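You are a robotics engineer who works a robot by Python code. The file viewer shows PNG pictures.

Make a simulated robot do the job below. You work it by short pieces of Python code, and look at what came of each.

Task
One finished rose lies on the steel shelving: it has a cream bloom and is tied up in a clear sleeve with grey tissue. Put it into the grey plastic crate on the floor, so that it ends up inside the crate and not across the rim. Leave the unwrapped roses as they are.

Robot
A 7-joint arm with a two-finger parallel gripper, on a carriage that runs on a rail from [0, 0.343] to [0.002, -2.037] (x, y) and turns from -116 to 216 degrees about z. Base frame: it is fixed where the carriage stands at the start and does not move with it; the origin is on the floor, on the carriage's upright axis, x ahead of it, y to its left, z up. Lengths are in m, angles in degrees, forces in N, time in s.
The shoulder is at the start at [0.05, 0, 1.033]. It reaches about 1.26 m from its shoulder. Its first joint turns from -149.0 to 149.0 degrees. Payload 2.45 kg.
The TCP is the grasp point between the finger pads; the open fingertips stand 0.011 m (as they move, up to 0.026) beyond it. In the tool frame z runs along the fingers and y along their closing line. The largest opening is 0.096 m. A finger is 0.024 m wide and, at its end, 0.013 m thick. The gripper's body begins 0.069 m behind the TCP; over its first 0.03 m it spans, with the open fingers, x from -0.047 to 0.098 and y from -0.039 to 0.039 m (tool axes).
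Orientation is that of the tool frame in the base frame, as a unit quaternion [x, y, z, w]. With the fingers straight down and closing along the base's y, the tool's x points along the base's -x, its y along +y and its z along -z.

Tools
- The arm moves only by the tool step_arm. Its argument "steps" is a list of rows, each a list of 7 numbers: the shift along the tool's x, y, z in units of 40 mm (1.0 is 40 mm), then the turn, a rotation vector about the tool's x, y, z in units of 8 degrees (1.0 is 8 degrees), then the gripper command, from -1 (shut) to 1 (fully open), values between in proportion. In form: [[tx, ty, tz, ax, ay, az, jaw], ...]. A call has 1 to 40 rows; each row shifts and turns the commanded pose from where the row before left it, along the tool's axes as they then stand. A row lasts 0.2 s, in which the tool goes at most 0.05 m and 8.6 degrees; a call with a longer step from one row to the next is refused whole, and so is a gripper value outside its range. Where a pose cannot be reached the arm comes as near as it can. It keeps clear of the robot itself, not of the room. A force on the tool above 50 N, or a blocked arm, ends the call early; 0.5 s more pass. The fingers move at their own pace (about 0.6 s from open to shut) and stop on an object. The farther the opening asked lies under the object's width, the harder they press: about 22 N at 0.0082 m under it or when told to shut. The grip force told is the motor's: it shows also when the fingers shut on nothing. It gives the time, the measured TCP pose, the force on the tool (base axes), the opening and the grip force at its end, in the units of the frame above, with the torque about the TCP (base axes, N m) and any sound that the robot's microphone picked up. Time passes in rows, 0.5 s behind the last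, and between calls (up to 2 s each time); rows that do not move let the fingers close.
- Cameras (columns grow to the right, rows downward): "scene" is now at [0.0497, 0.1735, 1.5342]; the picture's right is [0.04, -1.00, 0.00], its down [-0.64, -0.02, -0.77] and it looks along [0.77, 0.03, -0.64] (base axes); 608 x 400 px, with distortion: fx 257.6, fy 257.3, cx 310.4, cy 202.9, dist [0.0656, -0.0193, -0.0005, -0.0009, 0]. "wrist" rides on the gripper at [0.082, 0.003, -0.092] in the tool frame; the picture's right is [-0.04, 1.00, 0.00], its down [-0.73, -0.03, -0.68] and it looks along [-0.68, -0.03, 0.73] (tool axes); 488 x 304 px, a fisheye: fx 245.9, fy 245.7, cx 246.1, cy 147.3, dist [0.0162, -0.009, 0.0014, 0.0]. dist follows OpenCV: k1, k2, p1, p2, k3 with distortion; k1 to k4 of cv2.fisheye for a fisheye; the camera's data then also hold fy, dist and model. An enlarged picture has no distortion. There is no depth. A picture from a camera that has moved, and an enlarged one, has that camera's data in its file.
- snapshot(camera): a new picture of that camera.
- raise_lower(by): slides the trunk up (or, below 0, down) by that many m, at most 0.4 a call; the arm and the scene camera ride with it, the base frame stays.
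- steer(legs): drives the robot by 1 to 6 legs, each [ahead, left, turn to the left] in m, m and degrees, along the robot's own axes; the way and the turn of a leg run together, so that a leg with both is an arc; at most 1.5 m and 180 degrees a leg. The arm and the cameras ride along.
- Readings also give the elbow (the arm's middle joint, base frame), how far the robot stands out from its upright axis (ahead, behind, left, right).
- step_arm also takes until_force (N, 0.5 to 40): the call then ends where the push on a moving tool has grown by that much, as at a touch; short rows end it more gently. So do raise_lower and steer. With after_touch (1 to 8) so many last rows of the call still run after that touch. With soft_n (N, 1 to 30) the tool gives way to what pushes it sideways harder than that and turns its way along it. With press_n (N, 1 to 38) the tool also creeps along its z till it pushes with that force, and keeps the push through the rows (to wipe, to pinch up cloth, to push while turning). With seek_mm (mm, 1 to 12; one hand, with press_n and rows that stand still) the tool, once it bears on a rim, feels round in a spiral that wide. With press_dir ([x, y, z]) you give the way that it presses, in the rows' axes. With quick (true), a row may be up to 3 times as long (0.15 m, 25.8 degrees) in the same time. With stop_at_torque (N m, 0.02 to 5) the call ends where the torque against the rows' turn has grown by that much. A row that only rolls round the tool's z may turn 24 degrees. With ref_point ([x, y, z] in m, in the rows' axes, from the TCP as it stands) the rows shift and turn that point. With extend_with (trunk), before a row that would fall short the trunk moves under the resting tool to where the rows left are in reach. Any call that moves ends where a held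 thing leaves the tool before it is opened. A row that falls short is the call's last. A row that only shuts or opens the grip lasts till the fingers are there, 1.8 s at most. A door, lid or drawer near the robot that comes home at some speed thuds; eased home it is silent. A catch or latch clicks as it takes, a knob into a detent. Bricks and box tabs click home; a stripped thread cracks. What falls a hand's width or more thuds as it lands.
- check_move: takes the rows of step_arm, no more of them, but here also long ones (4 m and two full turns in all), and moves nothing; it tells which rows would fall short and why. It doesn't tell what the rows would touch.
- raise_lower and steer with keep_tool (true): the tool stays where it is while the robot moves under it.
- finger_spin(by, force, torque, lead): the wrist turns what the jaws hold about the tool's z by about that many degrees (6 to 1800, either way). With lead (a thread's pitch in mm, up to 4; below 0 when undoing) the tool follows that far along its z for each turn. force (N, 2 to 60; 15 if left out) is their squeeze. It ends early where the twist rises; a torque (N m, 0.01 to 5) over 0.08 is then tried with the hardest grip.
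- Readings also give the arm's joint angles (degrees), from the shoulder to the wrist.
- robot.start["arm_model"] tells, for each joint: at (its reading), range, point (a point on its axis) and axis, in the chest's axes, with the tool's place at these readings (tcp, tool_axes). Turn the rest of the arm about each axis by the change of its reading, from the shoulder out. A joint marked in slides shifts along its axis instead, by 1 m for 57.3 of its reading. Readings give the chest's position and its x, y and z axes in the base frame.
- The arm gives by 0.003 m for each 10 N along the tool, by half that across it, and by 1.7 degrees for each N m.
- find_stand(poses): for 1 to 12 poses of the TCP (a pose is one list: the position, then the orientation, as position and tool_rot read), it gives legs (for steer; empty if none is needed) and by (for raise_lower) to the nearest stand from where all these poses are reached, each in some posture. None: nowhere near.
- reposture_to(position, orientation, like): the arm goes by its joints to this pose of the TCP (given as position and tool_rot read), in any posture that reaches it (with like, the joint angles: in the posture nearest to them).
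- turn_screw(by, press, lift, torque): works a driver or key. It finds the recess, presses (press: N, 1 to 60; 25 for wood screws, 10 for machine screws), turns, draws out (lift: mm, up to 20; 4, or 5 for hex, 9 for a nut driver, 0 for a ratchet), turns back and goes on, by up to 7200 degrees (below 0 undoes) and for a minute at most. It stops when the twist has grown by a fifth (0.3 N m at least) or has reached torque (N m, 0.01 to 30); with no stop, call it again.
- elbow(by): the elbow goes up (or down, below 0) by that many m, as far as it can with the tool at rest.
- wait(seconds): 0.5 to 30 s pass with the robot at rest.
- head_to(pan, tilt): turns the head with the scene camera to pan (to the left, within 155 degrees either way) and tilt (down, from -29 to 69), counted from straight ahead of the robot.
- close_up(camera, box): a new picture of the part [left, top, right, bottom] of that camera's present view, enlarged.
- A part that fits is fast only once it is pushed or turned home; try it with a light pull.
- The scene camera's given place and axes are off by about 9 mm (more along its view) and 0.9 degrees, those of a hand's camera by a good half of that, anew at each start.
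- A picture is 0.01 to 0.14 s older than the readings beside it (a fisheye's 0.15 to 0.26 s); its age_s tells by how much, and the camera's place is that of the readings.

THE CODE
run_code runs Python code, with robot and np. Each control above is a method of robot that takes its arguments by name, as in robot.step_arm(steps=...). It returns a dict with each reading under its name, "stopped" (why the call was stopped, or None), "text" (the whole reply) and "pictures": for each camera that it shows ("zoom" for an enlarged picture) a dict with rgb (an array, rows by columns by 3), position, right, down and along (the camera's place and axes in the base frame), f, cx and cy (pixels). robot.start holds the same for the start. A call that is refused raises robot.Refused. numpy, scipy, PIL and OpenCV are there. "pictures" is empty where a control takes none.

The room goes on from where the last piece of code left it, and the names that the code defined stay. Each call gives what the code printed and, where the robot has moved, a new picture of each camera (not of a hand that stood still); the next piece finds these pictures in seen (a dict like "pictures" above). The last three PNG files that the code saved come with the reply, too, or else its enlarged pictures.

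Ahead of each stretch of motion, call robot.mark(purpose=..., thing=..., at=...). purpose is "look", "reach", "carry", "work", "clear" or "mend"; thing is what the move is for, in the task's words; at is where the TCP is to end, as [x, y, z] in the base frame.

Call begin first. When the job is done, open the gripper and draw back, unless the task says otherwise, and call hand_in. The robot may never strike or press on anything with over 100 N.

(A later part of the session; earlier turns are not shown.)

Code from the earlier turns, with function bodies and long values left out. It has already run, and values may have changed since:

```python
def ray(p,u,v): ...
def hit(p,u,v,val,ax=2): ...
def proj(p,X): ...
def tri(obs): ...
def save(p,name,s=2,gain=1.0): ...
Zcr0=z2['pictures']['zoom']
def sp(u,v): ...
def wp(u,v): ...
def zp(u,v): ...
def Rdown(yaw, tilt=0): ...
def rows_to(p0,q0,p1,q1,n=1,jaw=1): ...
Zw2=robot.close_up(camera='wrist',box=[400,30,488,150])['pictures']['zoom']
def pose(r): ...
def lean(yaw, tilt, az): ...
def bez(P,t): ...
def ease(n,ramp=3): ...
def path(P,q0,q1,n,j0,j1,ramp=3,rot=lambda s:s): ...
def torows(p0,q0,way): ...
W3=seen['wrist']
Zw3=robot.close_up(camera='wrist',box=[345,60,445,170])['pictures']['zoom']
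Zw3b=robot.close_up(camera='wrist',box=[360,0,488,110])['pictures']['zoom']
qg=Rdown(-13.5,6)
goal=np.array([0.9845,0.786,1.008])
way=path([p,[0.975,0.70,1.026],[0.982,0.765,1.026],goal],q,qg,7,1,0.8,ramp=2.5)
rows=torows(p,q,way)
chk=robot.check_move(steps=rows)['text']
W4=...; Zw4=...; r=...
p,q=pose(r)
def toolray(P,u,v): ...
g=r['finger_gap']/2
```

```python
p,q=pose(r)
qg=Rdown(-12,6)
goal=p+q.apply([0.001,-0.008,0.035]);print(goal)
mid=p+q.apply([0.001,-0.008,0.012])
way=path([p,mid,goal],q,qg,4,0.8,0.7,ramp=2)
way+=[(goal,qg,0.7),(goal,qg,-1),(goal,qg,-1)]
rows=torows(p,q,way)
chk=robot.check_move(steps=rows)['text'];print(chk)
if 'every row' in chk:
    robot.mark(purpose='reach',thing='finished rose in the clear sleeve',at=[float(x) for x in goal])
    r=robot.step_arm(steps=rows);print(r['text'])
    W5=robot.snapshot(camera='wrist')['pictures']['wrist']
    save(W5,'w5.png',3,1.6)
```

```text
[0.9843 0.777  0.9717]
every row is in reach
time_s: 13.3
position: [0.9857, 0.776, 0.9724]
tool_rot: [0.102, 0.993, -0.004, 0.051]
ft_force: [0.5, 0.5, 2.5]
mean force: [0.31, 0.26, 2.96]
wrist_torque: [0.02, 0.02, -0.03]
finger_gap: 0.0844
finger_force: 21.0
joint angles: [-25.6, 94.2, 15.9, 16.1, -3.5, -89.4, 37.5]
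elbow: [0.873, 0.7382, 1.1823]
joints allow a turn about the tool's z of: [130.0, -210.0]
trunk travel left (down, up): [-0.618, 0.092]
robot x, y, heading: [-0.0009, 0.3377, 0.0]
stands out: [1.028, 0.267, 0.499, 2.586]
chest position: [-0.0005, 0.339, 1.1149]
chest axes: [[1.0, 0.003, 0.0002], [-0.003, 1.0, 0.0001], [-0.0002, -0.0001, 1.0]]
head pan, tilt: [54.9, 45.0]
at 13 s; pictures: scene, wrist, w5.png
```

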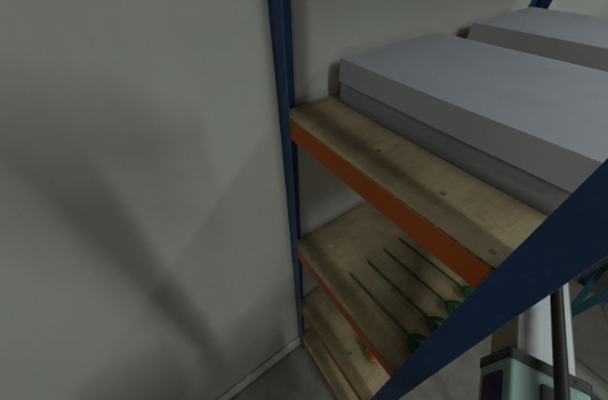

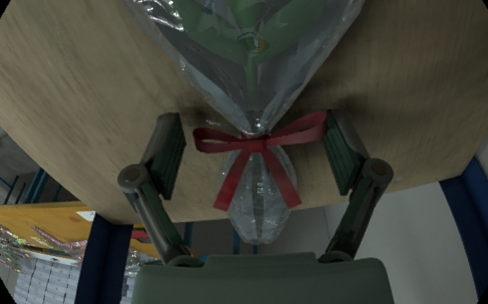

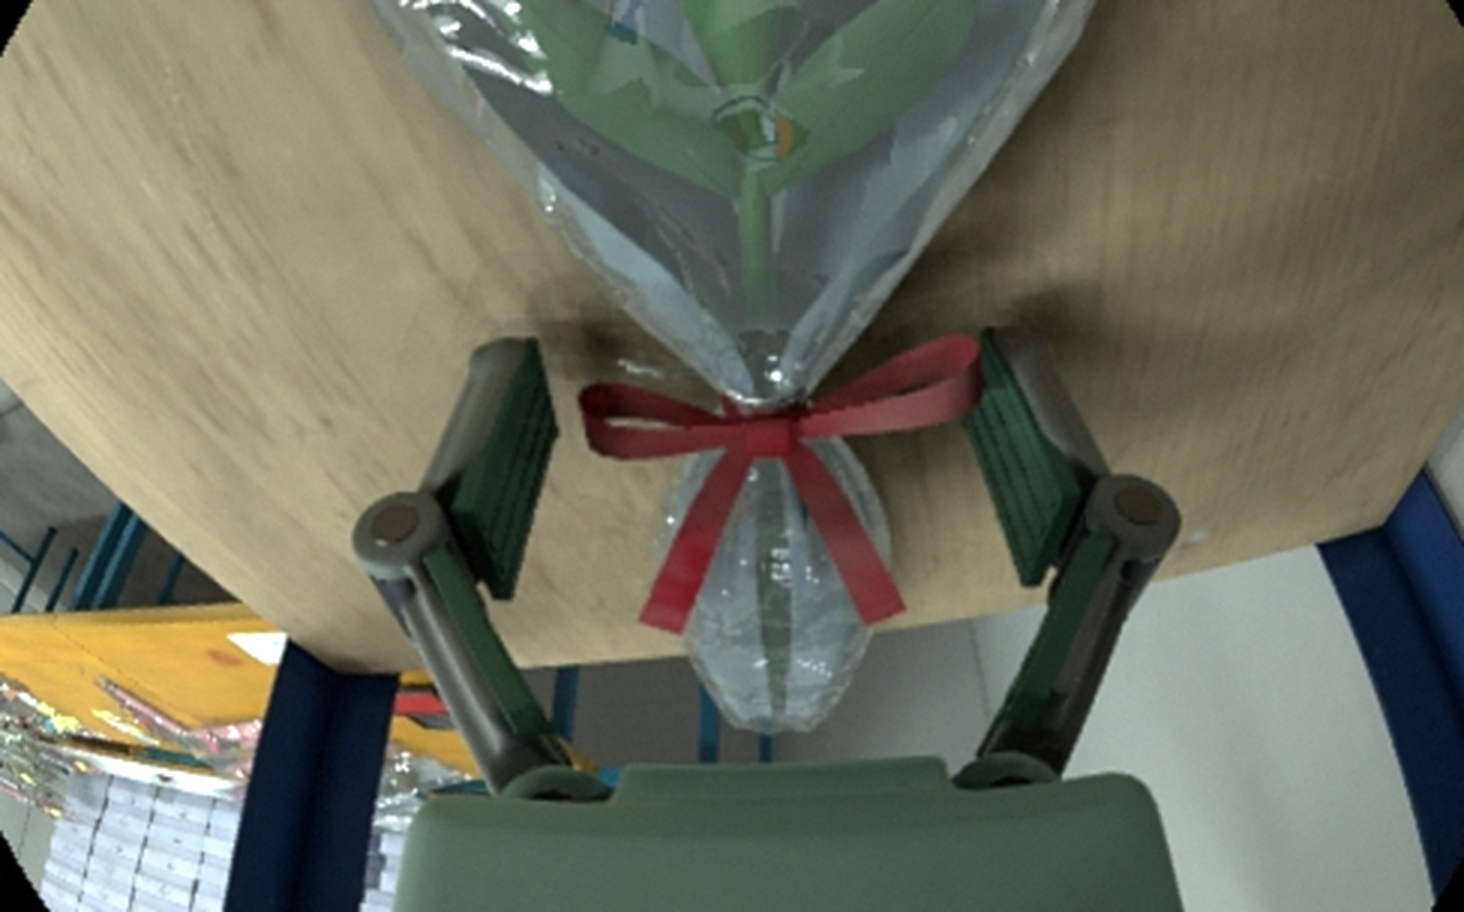

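```python
r2=robot.wait(seconds=0.6);print(r2['text'])
W5=robot.snapshot(camera='wrist')['pictures']['wrist']
Zl=robot.close_up(camera='wrist',box=[140,90,250,200])['pictures']['zoom'];save(Zl,'zl.png',2,1.9)
Zr=robot.close_up(camera='wrist',box=[260,85,370,195])['pictures']['zoom'];save(Zr,'zr.png',2,1.9)
bow=tri([(Zw3,*zp(394,585)),(Zw4,*zp(422,452))])[0]
tail=tri([(W4,*wp(765,655)),(Zw2,*zp(296,861))])[0]
node=tri([(Zw3,*zp(520,265)),(Zw4,*zp(374,42))])[0]
print('expected px (3x) if unmoved',proj(W5,[bow,tail,node,[1.1301,0.9941,0.9448]])*3+1)
```

```text
time_s: 13.9
position: [0.9857, 0.776, 0.9724]
tool_rot: [0.102, 0.993, -0.004, 0.051]
ft_force: [1.0, -0.8, 1.9]
mean force: [0.2, -0.06, 3.13]
wrist_torque: [0.0, 0.05, -0.04]
finger_gap: 0.0844
finger_force: 21.0
joint angles: [-25.6, 94.2, 15.9, 16.1, -3.5, -89.4, 37.5]
elbow: [0.873, 0.7382, 1.1823]
trunk travel left (down, up): [-0.618, 0.092]
robot x, y, heading: [-0.0009, 0.3377, 0.0]
stands out: [1.028, 0.267, 0.499, 2.586]
chest position: [-0.0005, 0.3389, 1.1149]
chest axes: [[1.0, 0.003, 0.0002], [-0.003, 1.0, 0.0001], [-0.0002, -0.0001, 1.0]]
head pan, tilt: [54.9, 45.0]
expected px (3x) if unmoved [[ 756.8695  450.1486]
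 [ 767.3307  722.0014]
 [ 742.8258  211.6443]
 [1380.7354  527.8214]]
at 14 s; pictures: scene, wrist, zl.png, zr.png
```

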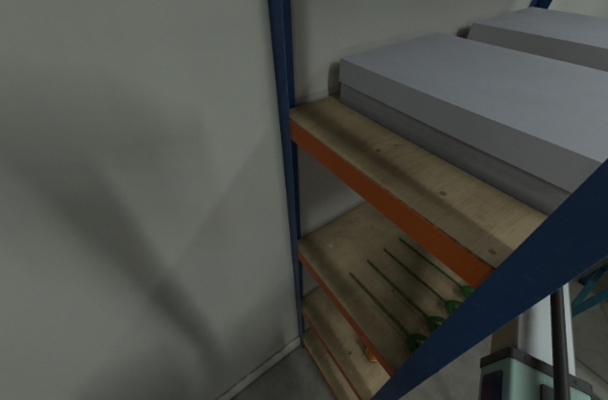

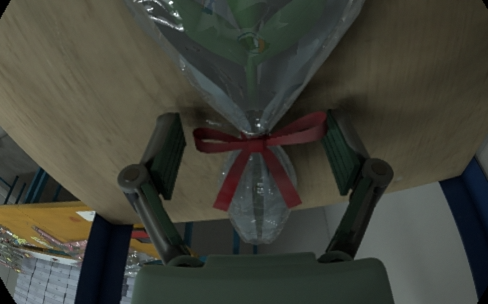

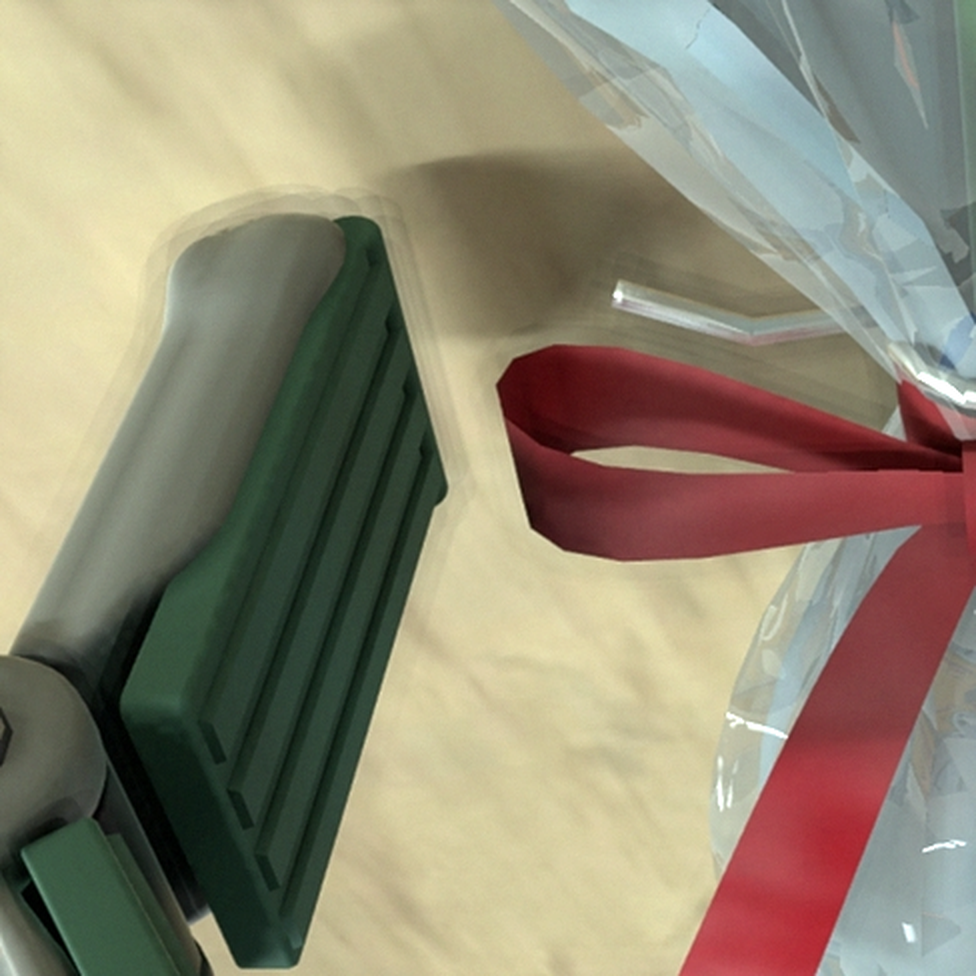

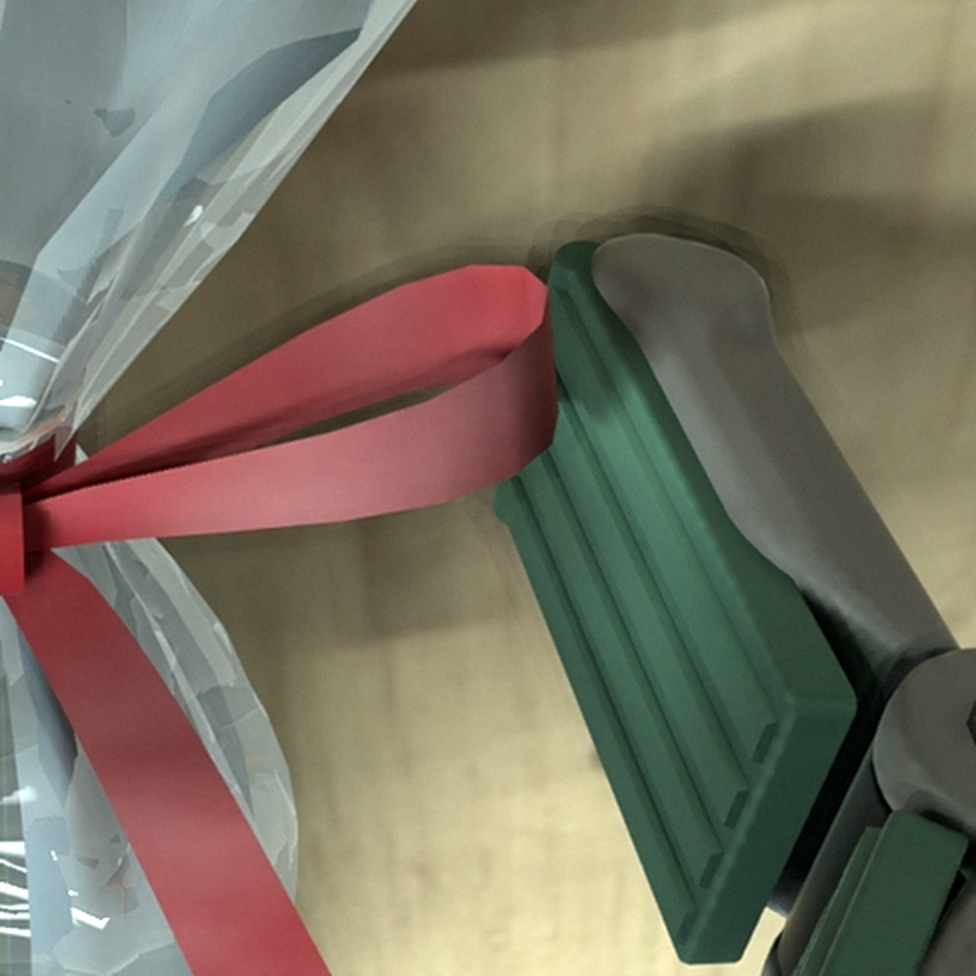

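```python
p,q=pose(r)
goal=p+np.array([-0.012,-0.008,0.043])
way=path([p,p+[0,0,0.03],goal],q,q,5,-1,-1,ramp=2.5)
rows=torows(p,q,way)
chk=robot.check_move(steps=rows)['text'];print(chk)
if 'every row' in chk:
    robot.mark(purpose='carry',thing='finished rose in the clear sleeve',at=[float(x) for x in goal])
    r=robot.step_arm(steps=rows);print(r['text'])
    W6=robot.snapshot(camera='wrist')['pictures']['wrist']
    save(W6,'w6.png',3,1.6)
```

```text
every row is in reach
time_s: 15.5
position: [0.9734, 0.7682, 1.0146]
tool_rot: [0.102, 0.993, -0.004, 0.051]
ft_force: [0.5, -0.7, -0.1]
wrist_torque: [0.0, -0.01, -0.02]
finger_gap: 0.0844
finger_force: 20.6
joint angles: [-25.6, 96.6, 15.6, 15.8, -3.5, -91.8, 37.3]
elbow: [0.861, 0.7302, 1.2202]
joints allow a turn about the tool's z of: [130.0, -210.0]
trunk travel left (down, up): [-0.618, 0.092]
robot x, y, heading: [-0.0009, 0.3377, 0.0]
stands out: [1.016, 0.267, 0.492, 2.586]
chest position: [-0.0003, 0.339, 1.1149]
chest axes: [[1.0, 0.003, 0.0], [-0.003, 1.0, 0.0], [0.0, 0.0, 1.0]]
head pan, tilt: [54.9, 45.0]
at 15 s; pictures: scene, wrist, w6.png
```

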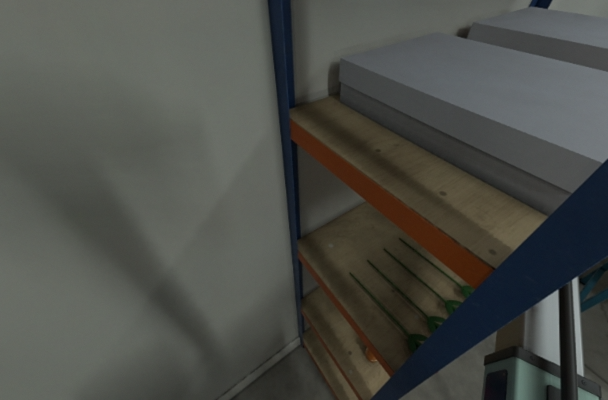

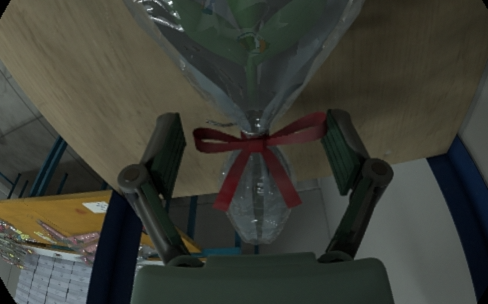

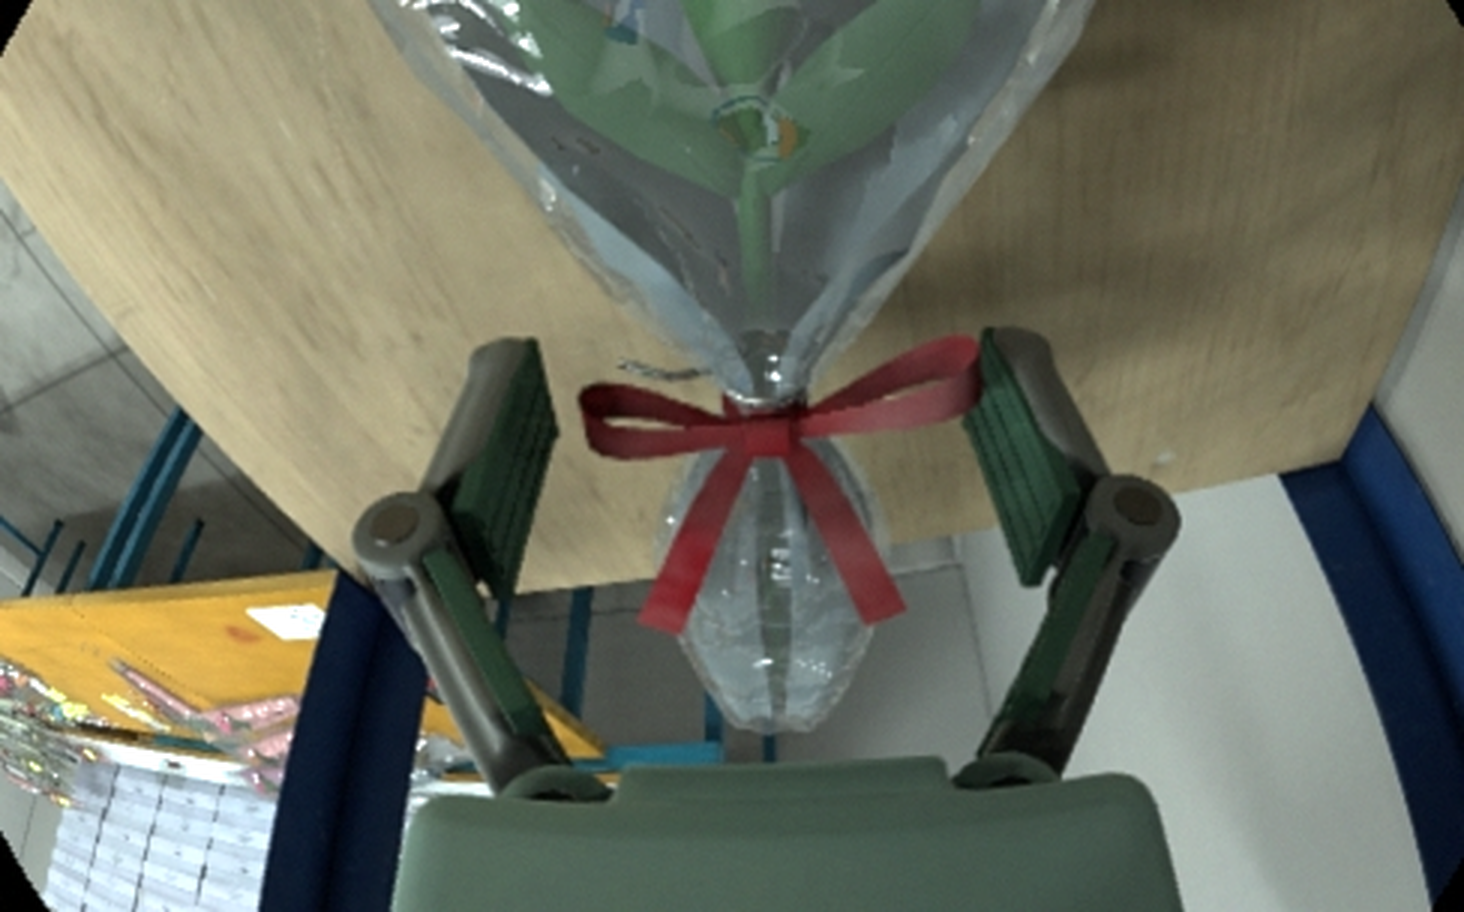

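```python
from scipy.interpolate import PchipInterpolator,CubicSpline
p,q=pose(r)
K=np.array([[*p,-11.8],[0.915,0.752,1.02,-27],[0.875,0.70,1.02,-52],[0.875,0.58,1.02,-77],[0.91,0.42,1.02,-88],[0.965,0.27,1.0,-90],[1.0,0.19,0.89,-90],[1.01,0.17,0.76,-90]])
# pace: per row at most 42 mm or 6 degrees
d=np.sqrt((np.linalg.norm(np.diff(K[:,:3],axis=0),axis=1)/0.042)**2+(np.diff(K[:,3])/6.5)**2)
T=np.r_[0,np.cumsum(d)];cs=PchipInterpolator(T,K)
n=int(np.ceil(T[-1]))+3
ks=cs(ease(n,3)*T[-1])
way=[(k[:3],Rdown(k[3],6),-1) for k in ks]
outline=np.array([[a,b] for a in np.linspace(-0.23,0.20,30) for b in (lambda w:(-w,w))(np.interp(a,[-0.23,0.20],[0.072,0.025]))])
def boxd(P,x0,x1,y0,y1): return np.hypot(np.maximum(0,np.maximum(x0-P[:,0],P[:,0]-x1)),np.maximum(0,np.maximum(y0-P[:,1],P[:,1]-y1))).min()
for k in ks:
    c,s_=np.cos(np.radians(k[3])),np.sin(np.radians(k[3]))
    P=outline@np.array([[c,s_],[-s_,c]])+k[:2]
    print(k,'post %.3f roses %.3f ymax %.3f'%(min(boxd(P,1.075,1.14,0.545,0.56),boxd(P,1.12,1.14,0.545,0.6)),boxd(P,0.25,0.63,0.53,0.85),P[:,1].max()))
rows=torows(p,q,way)
print(n,np.abs(np.array(rows)).max(0),np.linalg.norm(np.array(rows)[:,:3],axis=1).max())
print(robot.check_move(steps=rows)['text'])
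```

```text
[  0.9684   0.7675   1.0151 -12.8317] post 0.100 roses 0.098 ymax 0.889
[  0.9555   0.7653   1.0166 -15.607 ] post 0.087 roses 0.085 ymax 0.897
[  0.9363   0.7606   1.0186 -20.1974] post 0.068 roses 0.066 ymax 0.908
[  0.9185   0.7538   1.0199 -25.6301] post 0.055 roses 0.050 ymax 0.918
[  0.905    0.7456   1.02   -31.2844] post 0.061 roses 0.041 ymax 0.927
[  0.8924   0.7352   1.02   -37.2026] post 0.052 roses 0.036 ymax 0.932
[  0.8821   0.7228   1.02   -43.1747] post 0.053 roses 0.035 ymax 0.933
[  0.876    0.7085   1.02   -48.9821] post 0.051 roses 0.041 ymax 0.929
[  0.875    0.6923   1.02   -54.497 ] post 0.064 roses 0.053 ymax 0.921
[  0.875    0.6723   1.02   -60.121 ] post 0.086 roses 0.068 ymax 0.908
[  0.875    0.6488   1.02   -65.6613] post 0.111 roses 0.085 ymax 0.888
[  0.875    0.6227   1.02   -70.7883] post 0.131 roses 0.101 ymax 0.864
[  0.875    0.5946   1.02   -75.1726] post 0.144 roses 0.117 ymax 0.835
[  0.8757   0.5648   1.02   -78.6395] post 0.150 roses 0.130 ymax 0.805
[  0.881    0.5306   1.02   -81.8321] post 0.148 roses 0.147 ymax 0.768
[  0.8898   0.4931   1.02   -84.6445] post 0.138 roses 0.167 ymax 0.729
[  0.9004   0.4544   1.02   -86.8128] post 0.122 roses 0.186 ymax 0.688
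[  0.911    0.4165   1.02   -88.0777] post 0.106 roses 0.201 ymax 0.649
[  0.9235   0.3771   1.0182 -88.8463] post 0.088 roses 0.217 ymax 0.609
[  0.9383   0.3366   1.0138 -89.4673] post 0.067 roses 0.234 ymax 0.567
[  0.9533   0.2986   1.0073 -89.8735] post 0.053 roses 0.251 ymax 0.529
[  0.9663   0.2668   0.9988 -90.    ] post 0.061 roses 0.266 ymax 0.497
[  0.9783   0.2383   0.9773 -90.    ] post 0.081 roses 0.283 ymax 0.468
[  0.9896   0.2127   0.9421 -90.    ] post 0.103 roses 0.301 ymax 0.443
[  0.9981   0.1941   0.9028 -90.    ] post 0.121 roses 0.314 ymax 0.424
[  1.003    0.1839   0.8663 -90.    ] post 0.131 roses 0.323 ymax 0.414
[  1.007    0.1759   0.8274 -90.    ] post 0.139 roses 0.329 ymax 0.406
[  1.0093   0.1714   0.7917 -90.    ] post 0.144 roses 0.333 ymax 0.401
[  1.0099   0.1701   0.7687 -90.    ] post 0.145 roses 0.334 ymax 0.400
[  1.01   0.17   0.76 -90.  ] post 0.145 roses 0.334 ymax 0.400
30 [1.0036 0.4033 1.0238 0.078  0.017  0.7424 1.    ] 1.1237265012147055
every row is in reach
at 15 s; pictures: scene, wrist
```

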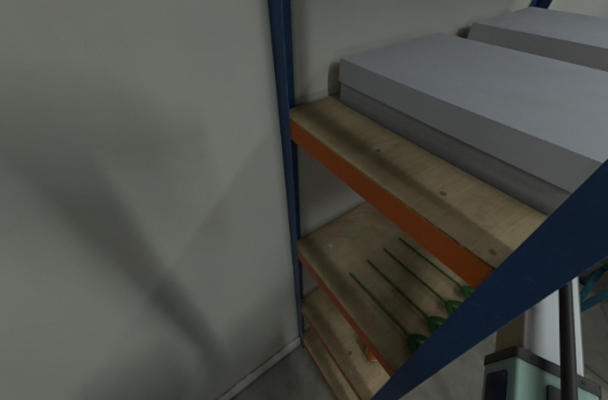

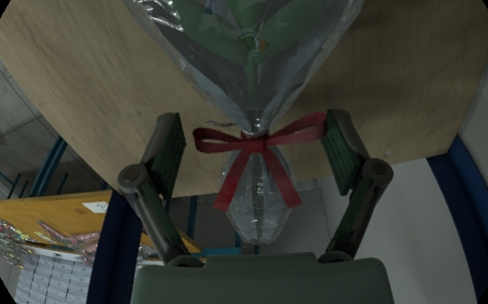

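```python
robot.mark(purpose='carry',thing='finished rose in the clear sleeve',at=[1.01,0.17,0.76])
r=robot.step_arm(steps=rows);print(r['text'])
if not r['stopped'] and r['finger_gap']>0.08:
    robot.mark(purpose='carry',thing='finished rose in the clear sleeve',at=[1.01,-0.185,0.76])
    r=robot.steer(legs=[[0,-0.35,0]]);print(r['text'])
    robot.mark(purpose='look',thing='grey plastic crate',at=[float(x) for x in r['position']])
    r=robot.head_to(pan=-15,tilt=45);print(r['text'])
```

```text
time_s: 21.9
position: [1.0084, 0.1713, 0.7605]
tool_rot: [0.706, 0.706, -0.037, 0.04]
ft_force: [0.5, -0.9, 0.4]
wrist_torque: [-0.01, 0.0, -0.01]
finger_gap: 0.0844
finger_force: 20.9
joint angles: [8.7, 81.9, 14.8, 14.9, -6.2, -80.8, 82.4]
elbow: [0.9108, 0.2078, 0.9911]
joints allow a turn about the tool's z of: [90.0, -250.0]
trunk travel left (down, up): [-0.618, 0.092]
robot x, y, heading: [-0.0009, 0.3377, 0.0]
stands out: [1.071, 0.267, 0.327, 2.586]
chest position: [-0.0003, 0.3391, 1.115]
chest axes: [[1.0, 0.003, 0.0], [-0.003, 1.0, 0.0], [0.0, 0.0, 1.0]]
head pan, tilt: [54.9, 45.0]
time_s: 24.3
position: [1.0092, -0.1754, 0.7609]
tool_rot: [0.704, 0.708, -0.037, 0.04]
ft_force: [-0.3, -0.1, -0.6]
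wrist_torque: [0.01, 0.03, 0.0]
finger_gap: 0.0844
finger_force: 21.4
joint angles: [8.7, 81.9, 14.8, 14.9, -6.2, -80.8, 82.4]
elbow: [0.9113, -0.1424, 0.9919]
trunk travel left (down, up): [-0.619, 0.091]
robot x, y, heading: [-0.0032, -0.0124, 0.7]
stands out: [1.071, 0.267, 0.569, 2.233]
chest position: [0.0002, -0.0149, 1.1148]
chest axes: [[1.0, 0.0084, -0.0003], [-0.0084, 1.0, 0.0], [0.0003, 0.0, 1.0]]
head pan, tilt: [54.9, 45.0]
time_s: 26.1
position: [1.0093, -0.1766, 0.761]
tool_rot: [0.704, 0.708, -0.037, 0.04]
ft_force: [-0.3, 0.3, -1.1]
wrist_torque: [-0.02, 0.0, 0.02]
finger_gap: 0.0844
finger_force: 21.2
joint angles: [8.7, 81.9, 14.8, 14.9, -6.2, -80.8, 82.4]
elbow: [0.9113, -0.1424, 0.9919]
trunk travel left (down, up): [-0.619, 0.091]
robot x, y, heading: [-0.0034, -0.0153, 0.8]
stands out: [1.071, 0.267, 0.569, 2.232]
chest position: [-0.0011, -0.0172, 1.1154]
chest axes: [[1.0, 0.0084, 0.0], [-0.0084, 1.0, 0.0], [0.0, 0.0, 1.0]]
head pan, tilt: [-14.9, 45.0]
at 26 s; pictures: scene, wrist
```

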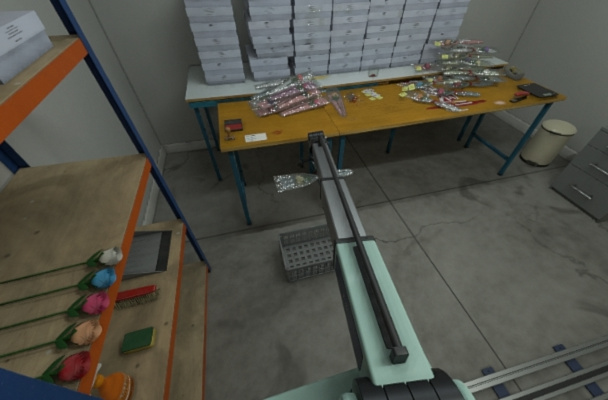

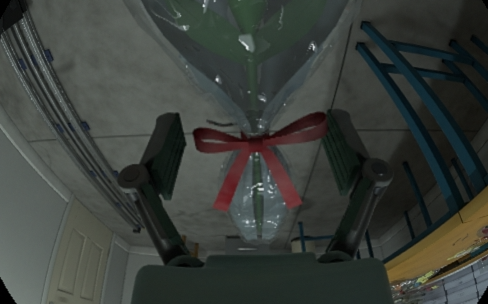

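```python
S7=robot.snapshot(camera='scene')['pictures']['scene']
Zc7=robot.close_up(camera='scene',box=[265,205,385,290])['pictures']['zoom'];save(Zc7,'zc7.png',2,1.6)
robot.mark(purpose='carry',thing='finished rose in the clear sleeve',at=[1.009,-0.177,0.361])
r=robot.raise_lower(by=-0.4);print(r['text'])
S8=robot.snapshot(camera='scene')['pictures']['scene'];W8=robot.snapshot(camera='wrist')['pictures']['wrist']
c=proj(S8,[[1.02,-0.17,0.2]])[0];print(c)
Zc8=robot.close_up(camera='scene',box=[int(c[0]-75),int(c[1]-50),int(c[0]+75),int(c[1]+50)])['pictures']['zoom'];save(Zc8,'zc8.png',2,1.6)
save(W8,'w8.png',3,1.6)
```

```text
time_s: 31.6
position: [1.0093, -0.1765, 0.3608]
tool_rot: [0.704, 0.708, -0.037, 0.04]
ft_force: [-0.1, 0.0, -0.4]
wrist_torque: [-0.02, -0.03, 0.0]
finger_gap: 0.0844
finger_force: 20.8
joint angles: [8.7, 81.8, 14.8, 14.9, -6.2, -80.7, 82.4]
elbow: [0.9097, -0.1386, 0.5892]
trunk travel left (down, up): [-0.219, 0.491]
robot x, y, heading: [-0.0034, -0.0153, 0.8]
stands out: [1.071, 0.267, 0.569, 2.232]
chest position: [-0.0011, -0.0152, 0.7156]
chest axes: [[1.0, 0.0084, 0.0], [-0.0084, 1.0, 0.0], [0.0, 0.0, 1.0]]
head pan, tilt: [-14.9, 45.0]
[318.9092 200.8506]
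at 32 s; pictures: scene, wrist, zc7.png, zc8.png, w8.png
```

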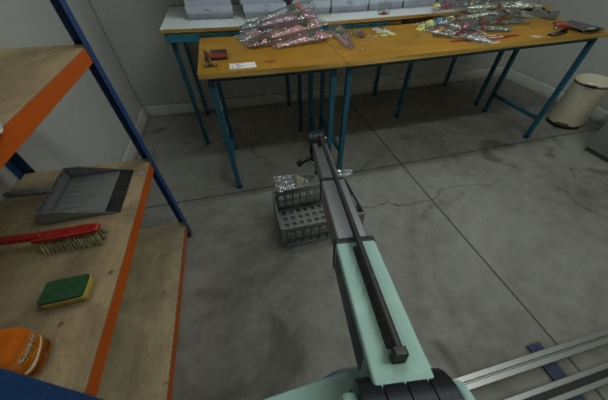

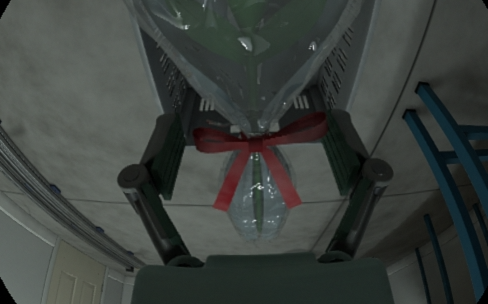

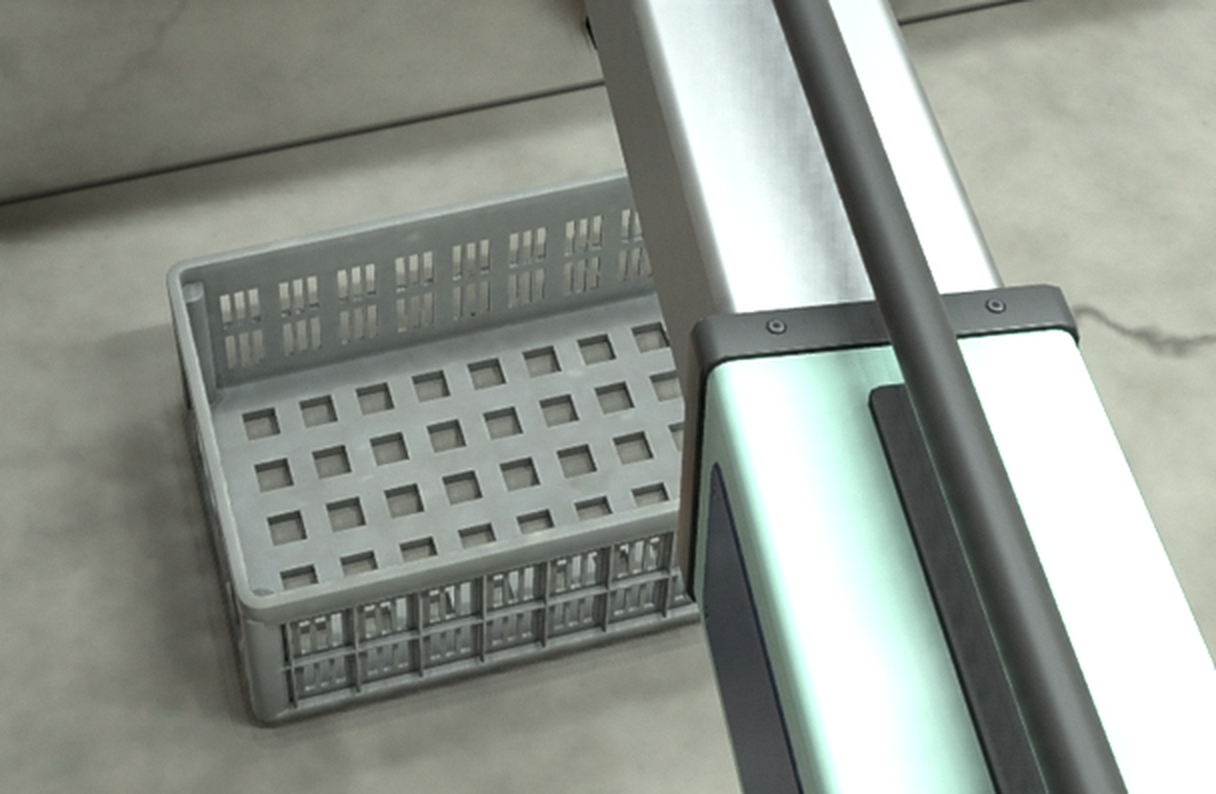

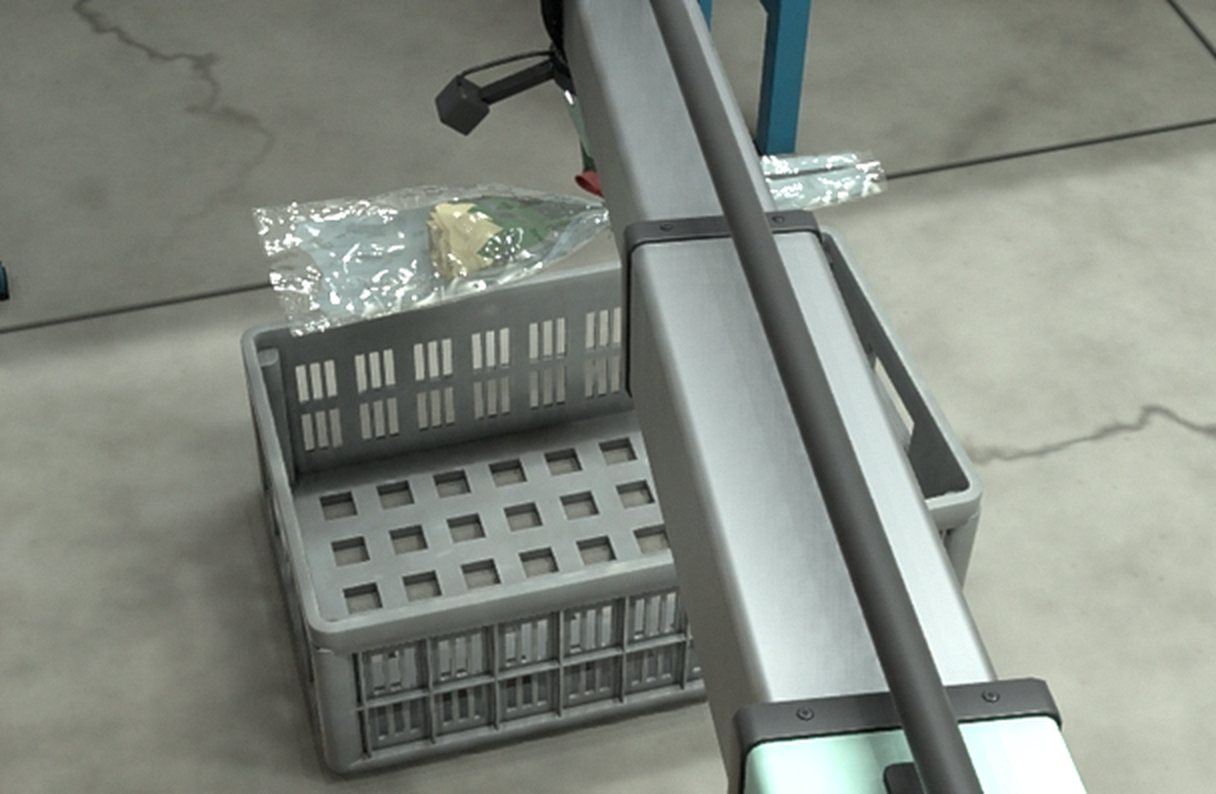

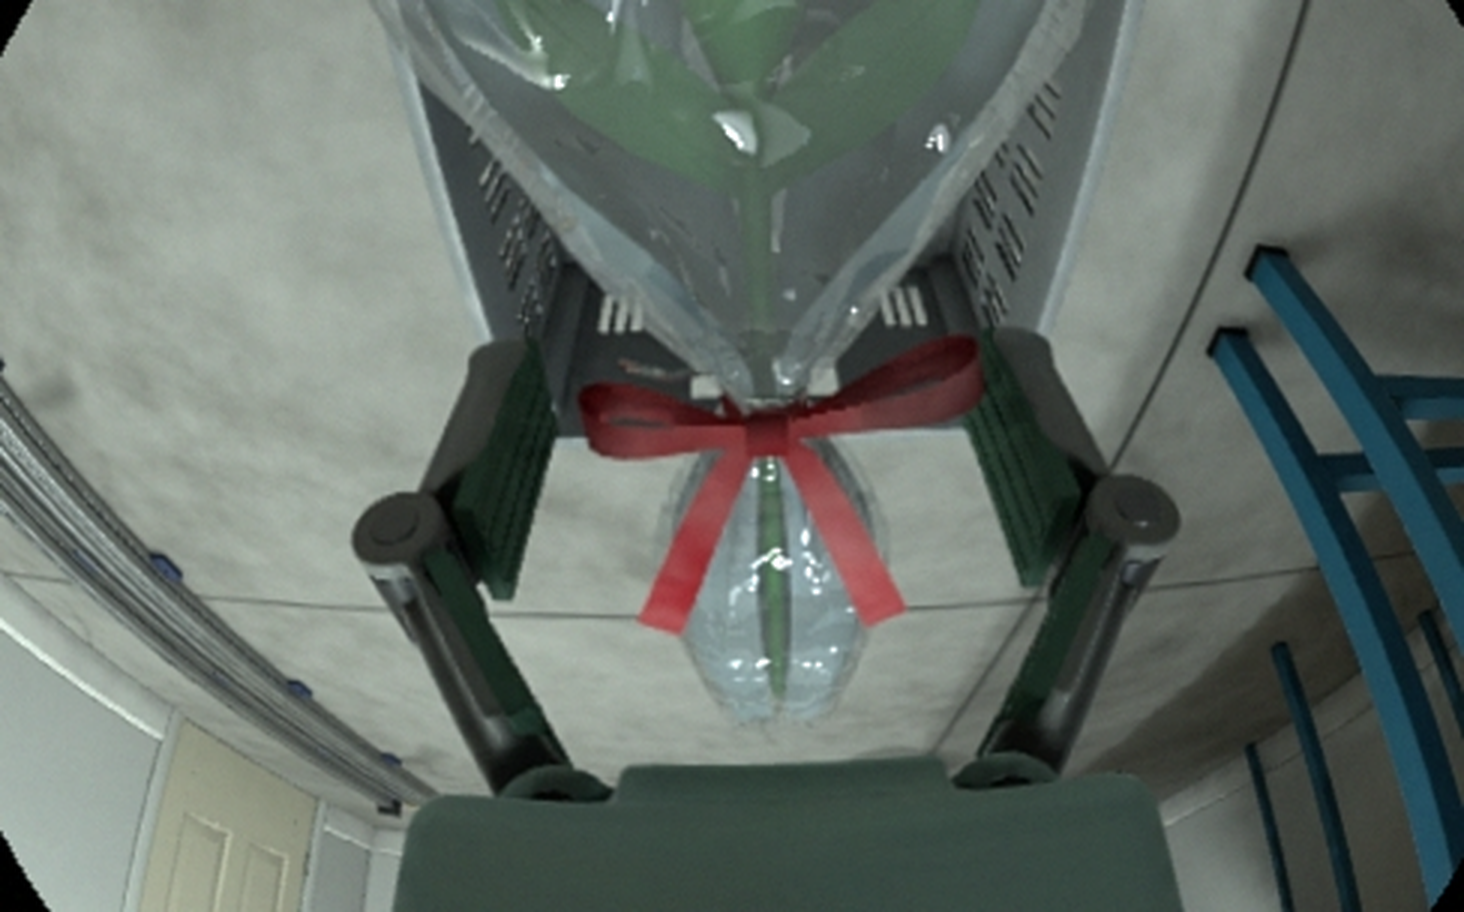

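```python
p,q=pose(r)
print('rim far-left',tri([(Zc7,*zp(172,268)),(Zc8,*zp(246,332))]))
print('rim near-left',tri([(Zc7,*zp(250,603)),(Zc8,*zp(320,628))]))
print('hole',tri([(Zc7,*zp(260,423)),(Zc8,*zp(338,505))]),tri([(Zc7,*zp(260,423)),(Zc8,*zp(338,505)),(Zcr0,163.5,175.5)]))
print('bottom corner',hit(Zc8,*zp(338,775),0),hit(Zc7,*zp(266,726),0))
for h in (0.15,0.165,0.18):
    print(h,'inner rim FL,NL,NR,FR',[hit(Zc8,*zp(*uv),h) for uv in [(253,336),(324,621),(972,490),(826,233)]])
    print('   wrist right rim',hit(W8,*wp(640,432),h),hit(W8,*wp(900,428),h),'near',hit(W8,*wp(465,250),h),'far',hit(W8,*wp(1065,240),h))
for h in (0.335,0.345,0.355):
    print(h,'mouth',hit(Zc8,*zp(252,208),h),hit(Zc8,*zp(294,336),h),'tail',hit(Zc8,*zp(876,152),h),hit(Zc8,*zp(888,191),h))
print('cam cube px',proj(Zc8,[W8['position']])*2, 'seen about (463,105)')
print('wrist tail',hit(W8,*wp(772,730),0.345),hit(W8,*wp(772,730),0.35))
```

```text
rim far-left (array([1.1904, 0.0685, 0.1716]), [0.00046267898075057147, 0.00046267898075055976])
rim near-left (array([0.9021, 0.0639, 0.1639]), [0.0001634465436572674, 0.00016344654365722583])
hole (array([1.149 , 0.0188, 0.0104]), [0.0002444879245021104, 0.00024448792450216427]) (array([1.1456, 0.0201, 0.0134]), [0.0013429857442760046, 0.001294645925645202, 0.0025111688672573482])
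bottom corner [0.9014 0.0644 0.    ] [0.8992 0.0635 0.    ]
0.15 inner rim FL,NL,NR,FR [array([1.2085, 0.0632, 0.15  ]), array([0.9188, 0.0596, 0.15  ]), array([ 0.9221, -0.4049,  0.15  ]), array([ 1.2148, -0.4017,  0.15  ])]
   wrist right rim [ 0.9436 -0.4111  0.15  ] [ 1.1007 -0.4141  0.15  ] near [ 0.8731 -0.2734  0.15  ] far [ 1.17   -0.2766  0.15  ]
0.165 inner rim FL,NL,NR,FR [array([1.192 , 0.0641, 0.165 ]), array([0.9064, 0.0606, 0.165 ]), array([ 0.9096, -0.3973,  0.165 ]), array([ 1.1981, -0.3942,  0.165 ])]
   wrist right rim [ 0.9471 -0.3945  0.165 ] [ 1.0961 -0.3973  0.165 ] near [ 0.8801 -0.2638  0.165 ] far [ 1.162  -0.2668  0.165 ]
0.18 inner rim FL,NL,NR,FR [array([1.1755, 0.0651, 0.18  ]), array([0.8939, 0.0616, 0.18  ]), array([ 0.8972, -0.3897,  0.18  ]), array([ 1.1815, -0.3866,  0.18  ])]
   wrist right rim [ 0.9506 -0.3779  0.18  ] [ 1.0916 -0.3805  0.18  ] near [ 0.8872 -0.2542  0.18  ] far [ 1.1539 -0.257   0.18  ]
0.335 mouth [1.1309 0.0566 0.335 ] [0.9981 0.0501 0.335 ] tail [ 1.0836 -0.3721  0.335 ] [ 1.0411 -0.3645  0.335 ]
0.345 mouth [1.1184 0.0575 0.345 ] [0.9871 0.0511 0.345 ] tail [ 1.0717 -0.3664  0.345 ] [ 1.0296 -0.3589  0.345 ]
0.355 mouth [1.1059 0.0583 0.355 ] [0.9762 0.052  0.355 ] tail [ 1.0597 -0.3606  0.355 ] [ 1.0182 -0.3532  0.355 ]
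cam cube px [[493.588  150.4353]] seen about (463,105)
wrist tail [ 1.0163 -0.3795  0.345 ] [ 1.016  -0.3647  0.35  ]
at 32 s; pictures: none, as the robot has not moved
```

```python
robot.mark(purpose='carry',thing='finished rose in the clear sleeve',at=[1.009,-0.177,0.226])
r=robot.raise_lower(by=-0.135);print(r['text'])
S9=robot.snapshot(camera='scene')['pictures']['scene'];W9=robot.snapshot(camera='wrist')['pictures']['wrist']
c=proj(S9,[[1.02,-0.17,0.16]])[0];print(c)
Zc9=robot.close_up(camera='scene',box=[int(c[0]-75),int(c[1]-50),int(c[0]+75),int(c[1]+50)])['pictures']['zoom'];save(Zc9,'zc9.png',2,1.6)
save(W9,'w9.png',3,1.6)
Zw9=robot.close_up(camera='wrist',box=[190,150,320,260])['pictures']['zoom'];save(Zw9,'zw9.png',2,1.6)
```

```text
time_s: 33.9
position: [1.0085, -0.1773, 0.2264]
tool_rot: [0.704, 0.708, -0.037, 0.04]
ft_force: [0.0, 0.8, -0.2]
wrist_torque: [-0.02, 0.03, 0.0]
finger_gap: 0.0844
finger_force: 21.1
joint angles: [8.7, 81.8, 14.8, 14.9, -6.2, -80.7, 82.4]
elbow: [0.9077, -0.1365, 0.4551]
trunk travel left (down, up): [-0.084, 0.626]
robot x, y, heading: [-0.0034, -0.0153, 0.8]
stands out: [1.071, 0.267, 0.569, 2.232]
chest position: [-0.0012, -0.0147, 0.5807]
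chest axes: [[1.0, 0.0084, 0.0], [-0.0084, 1.0, 0.0], [0.0, 0.0, 1.0]]
head pan, tilt: [-14.9, 45.0]
[319.3068 188.2609]
at 34 s; pictures: scene, wrist, zc9.png, w9.png, zw9.png
```

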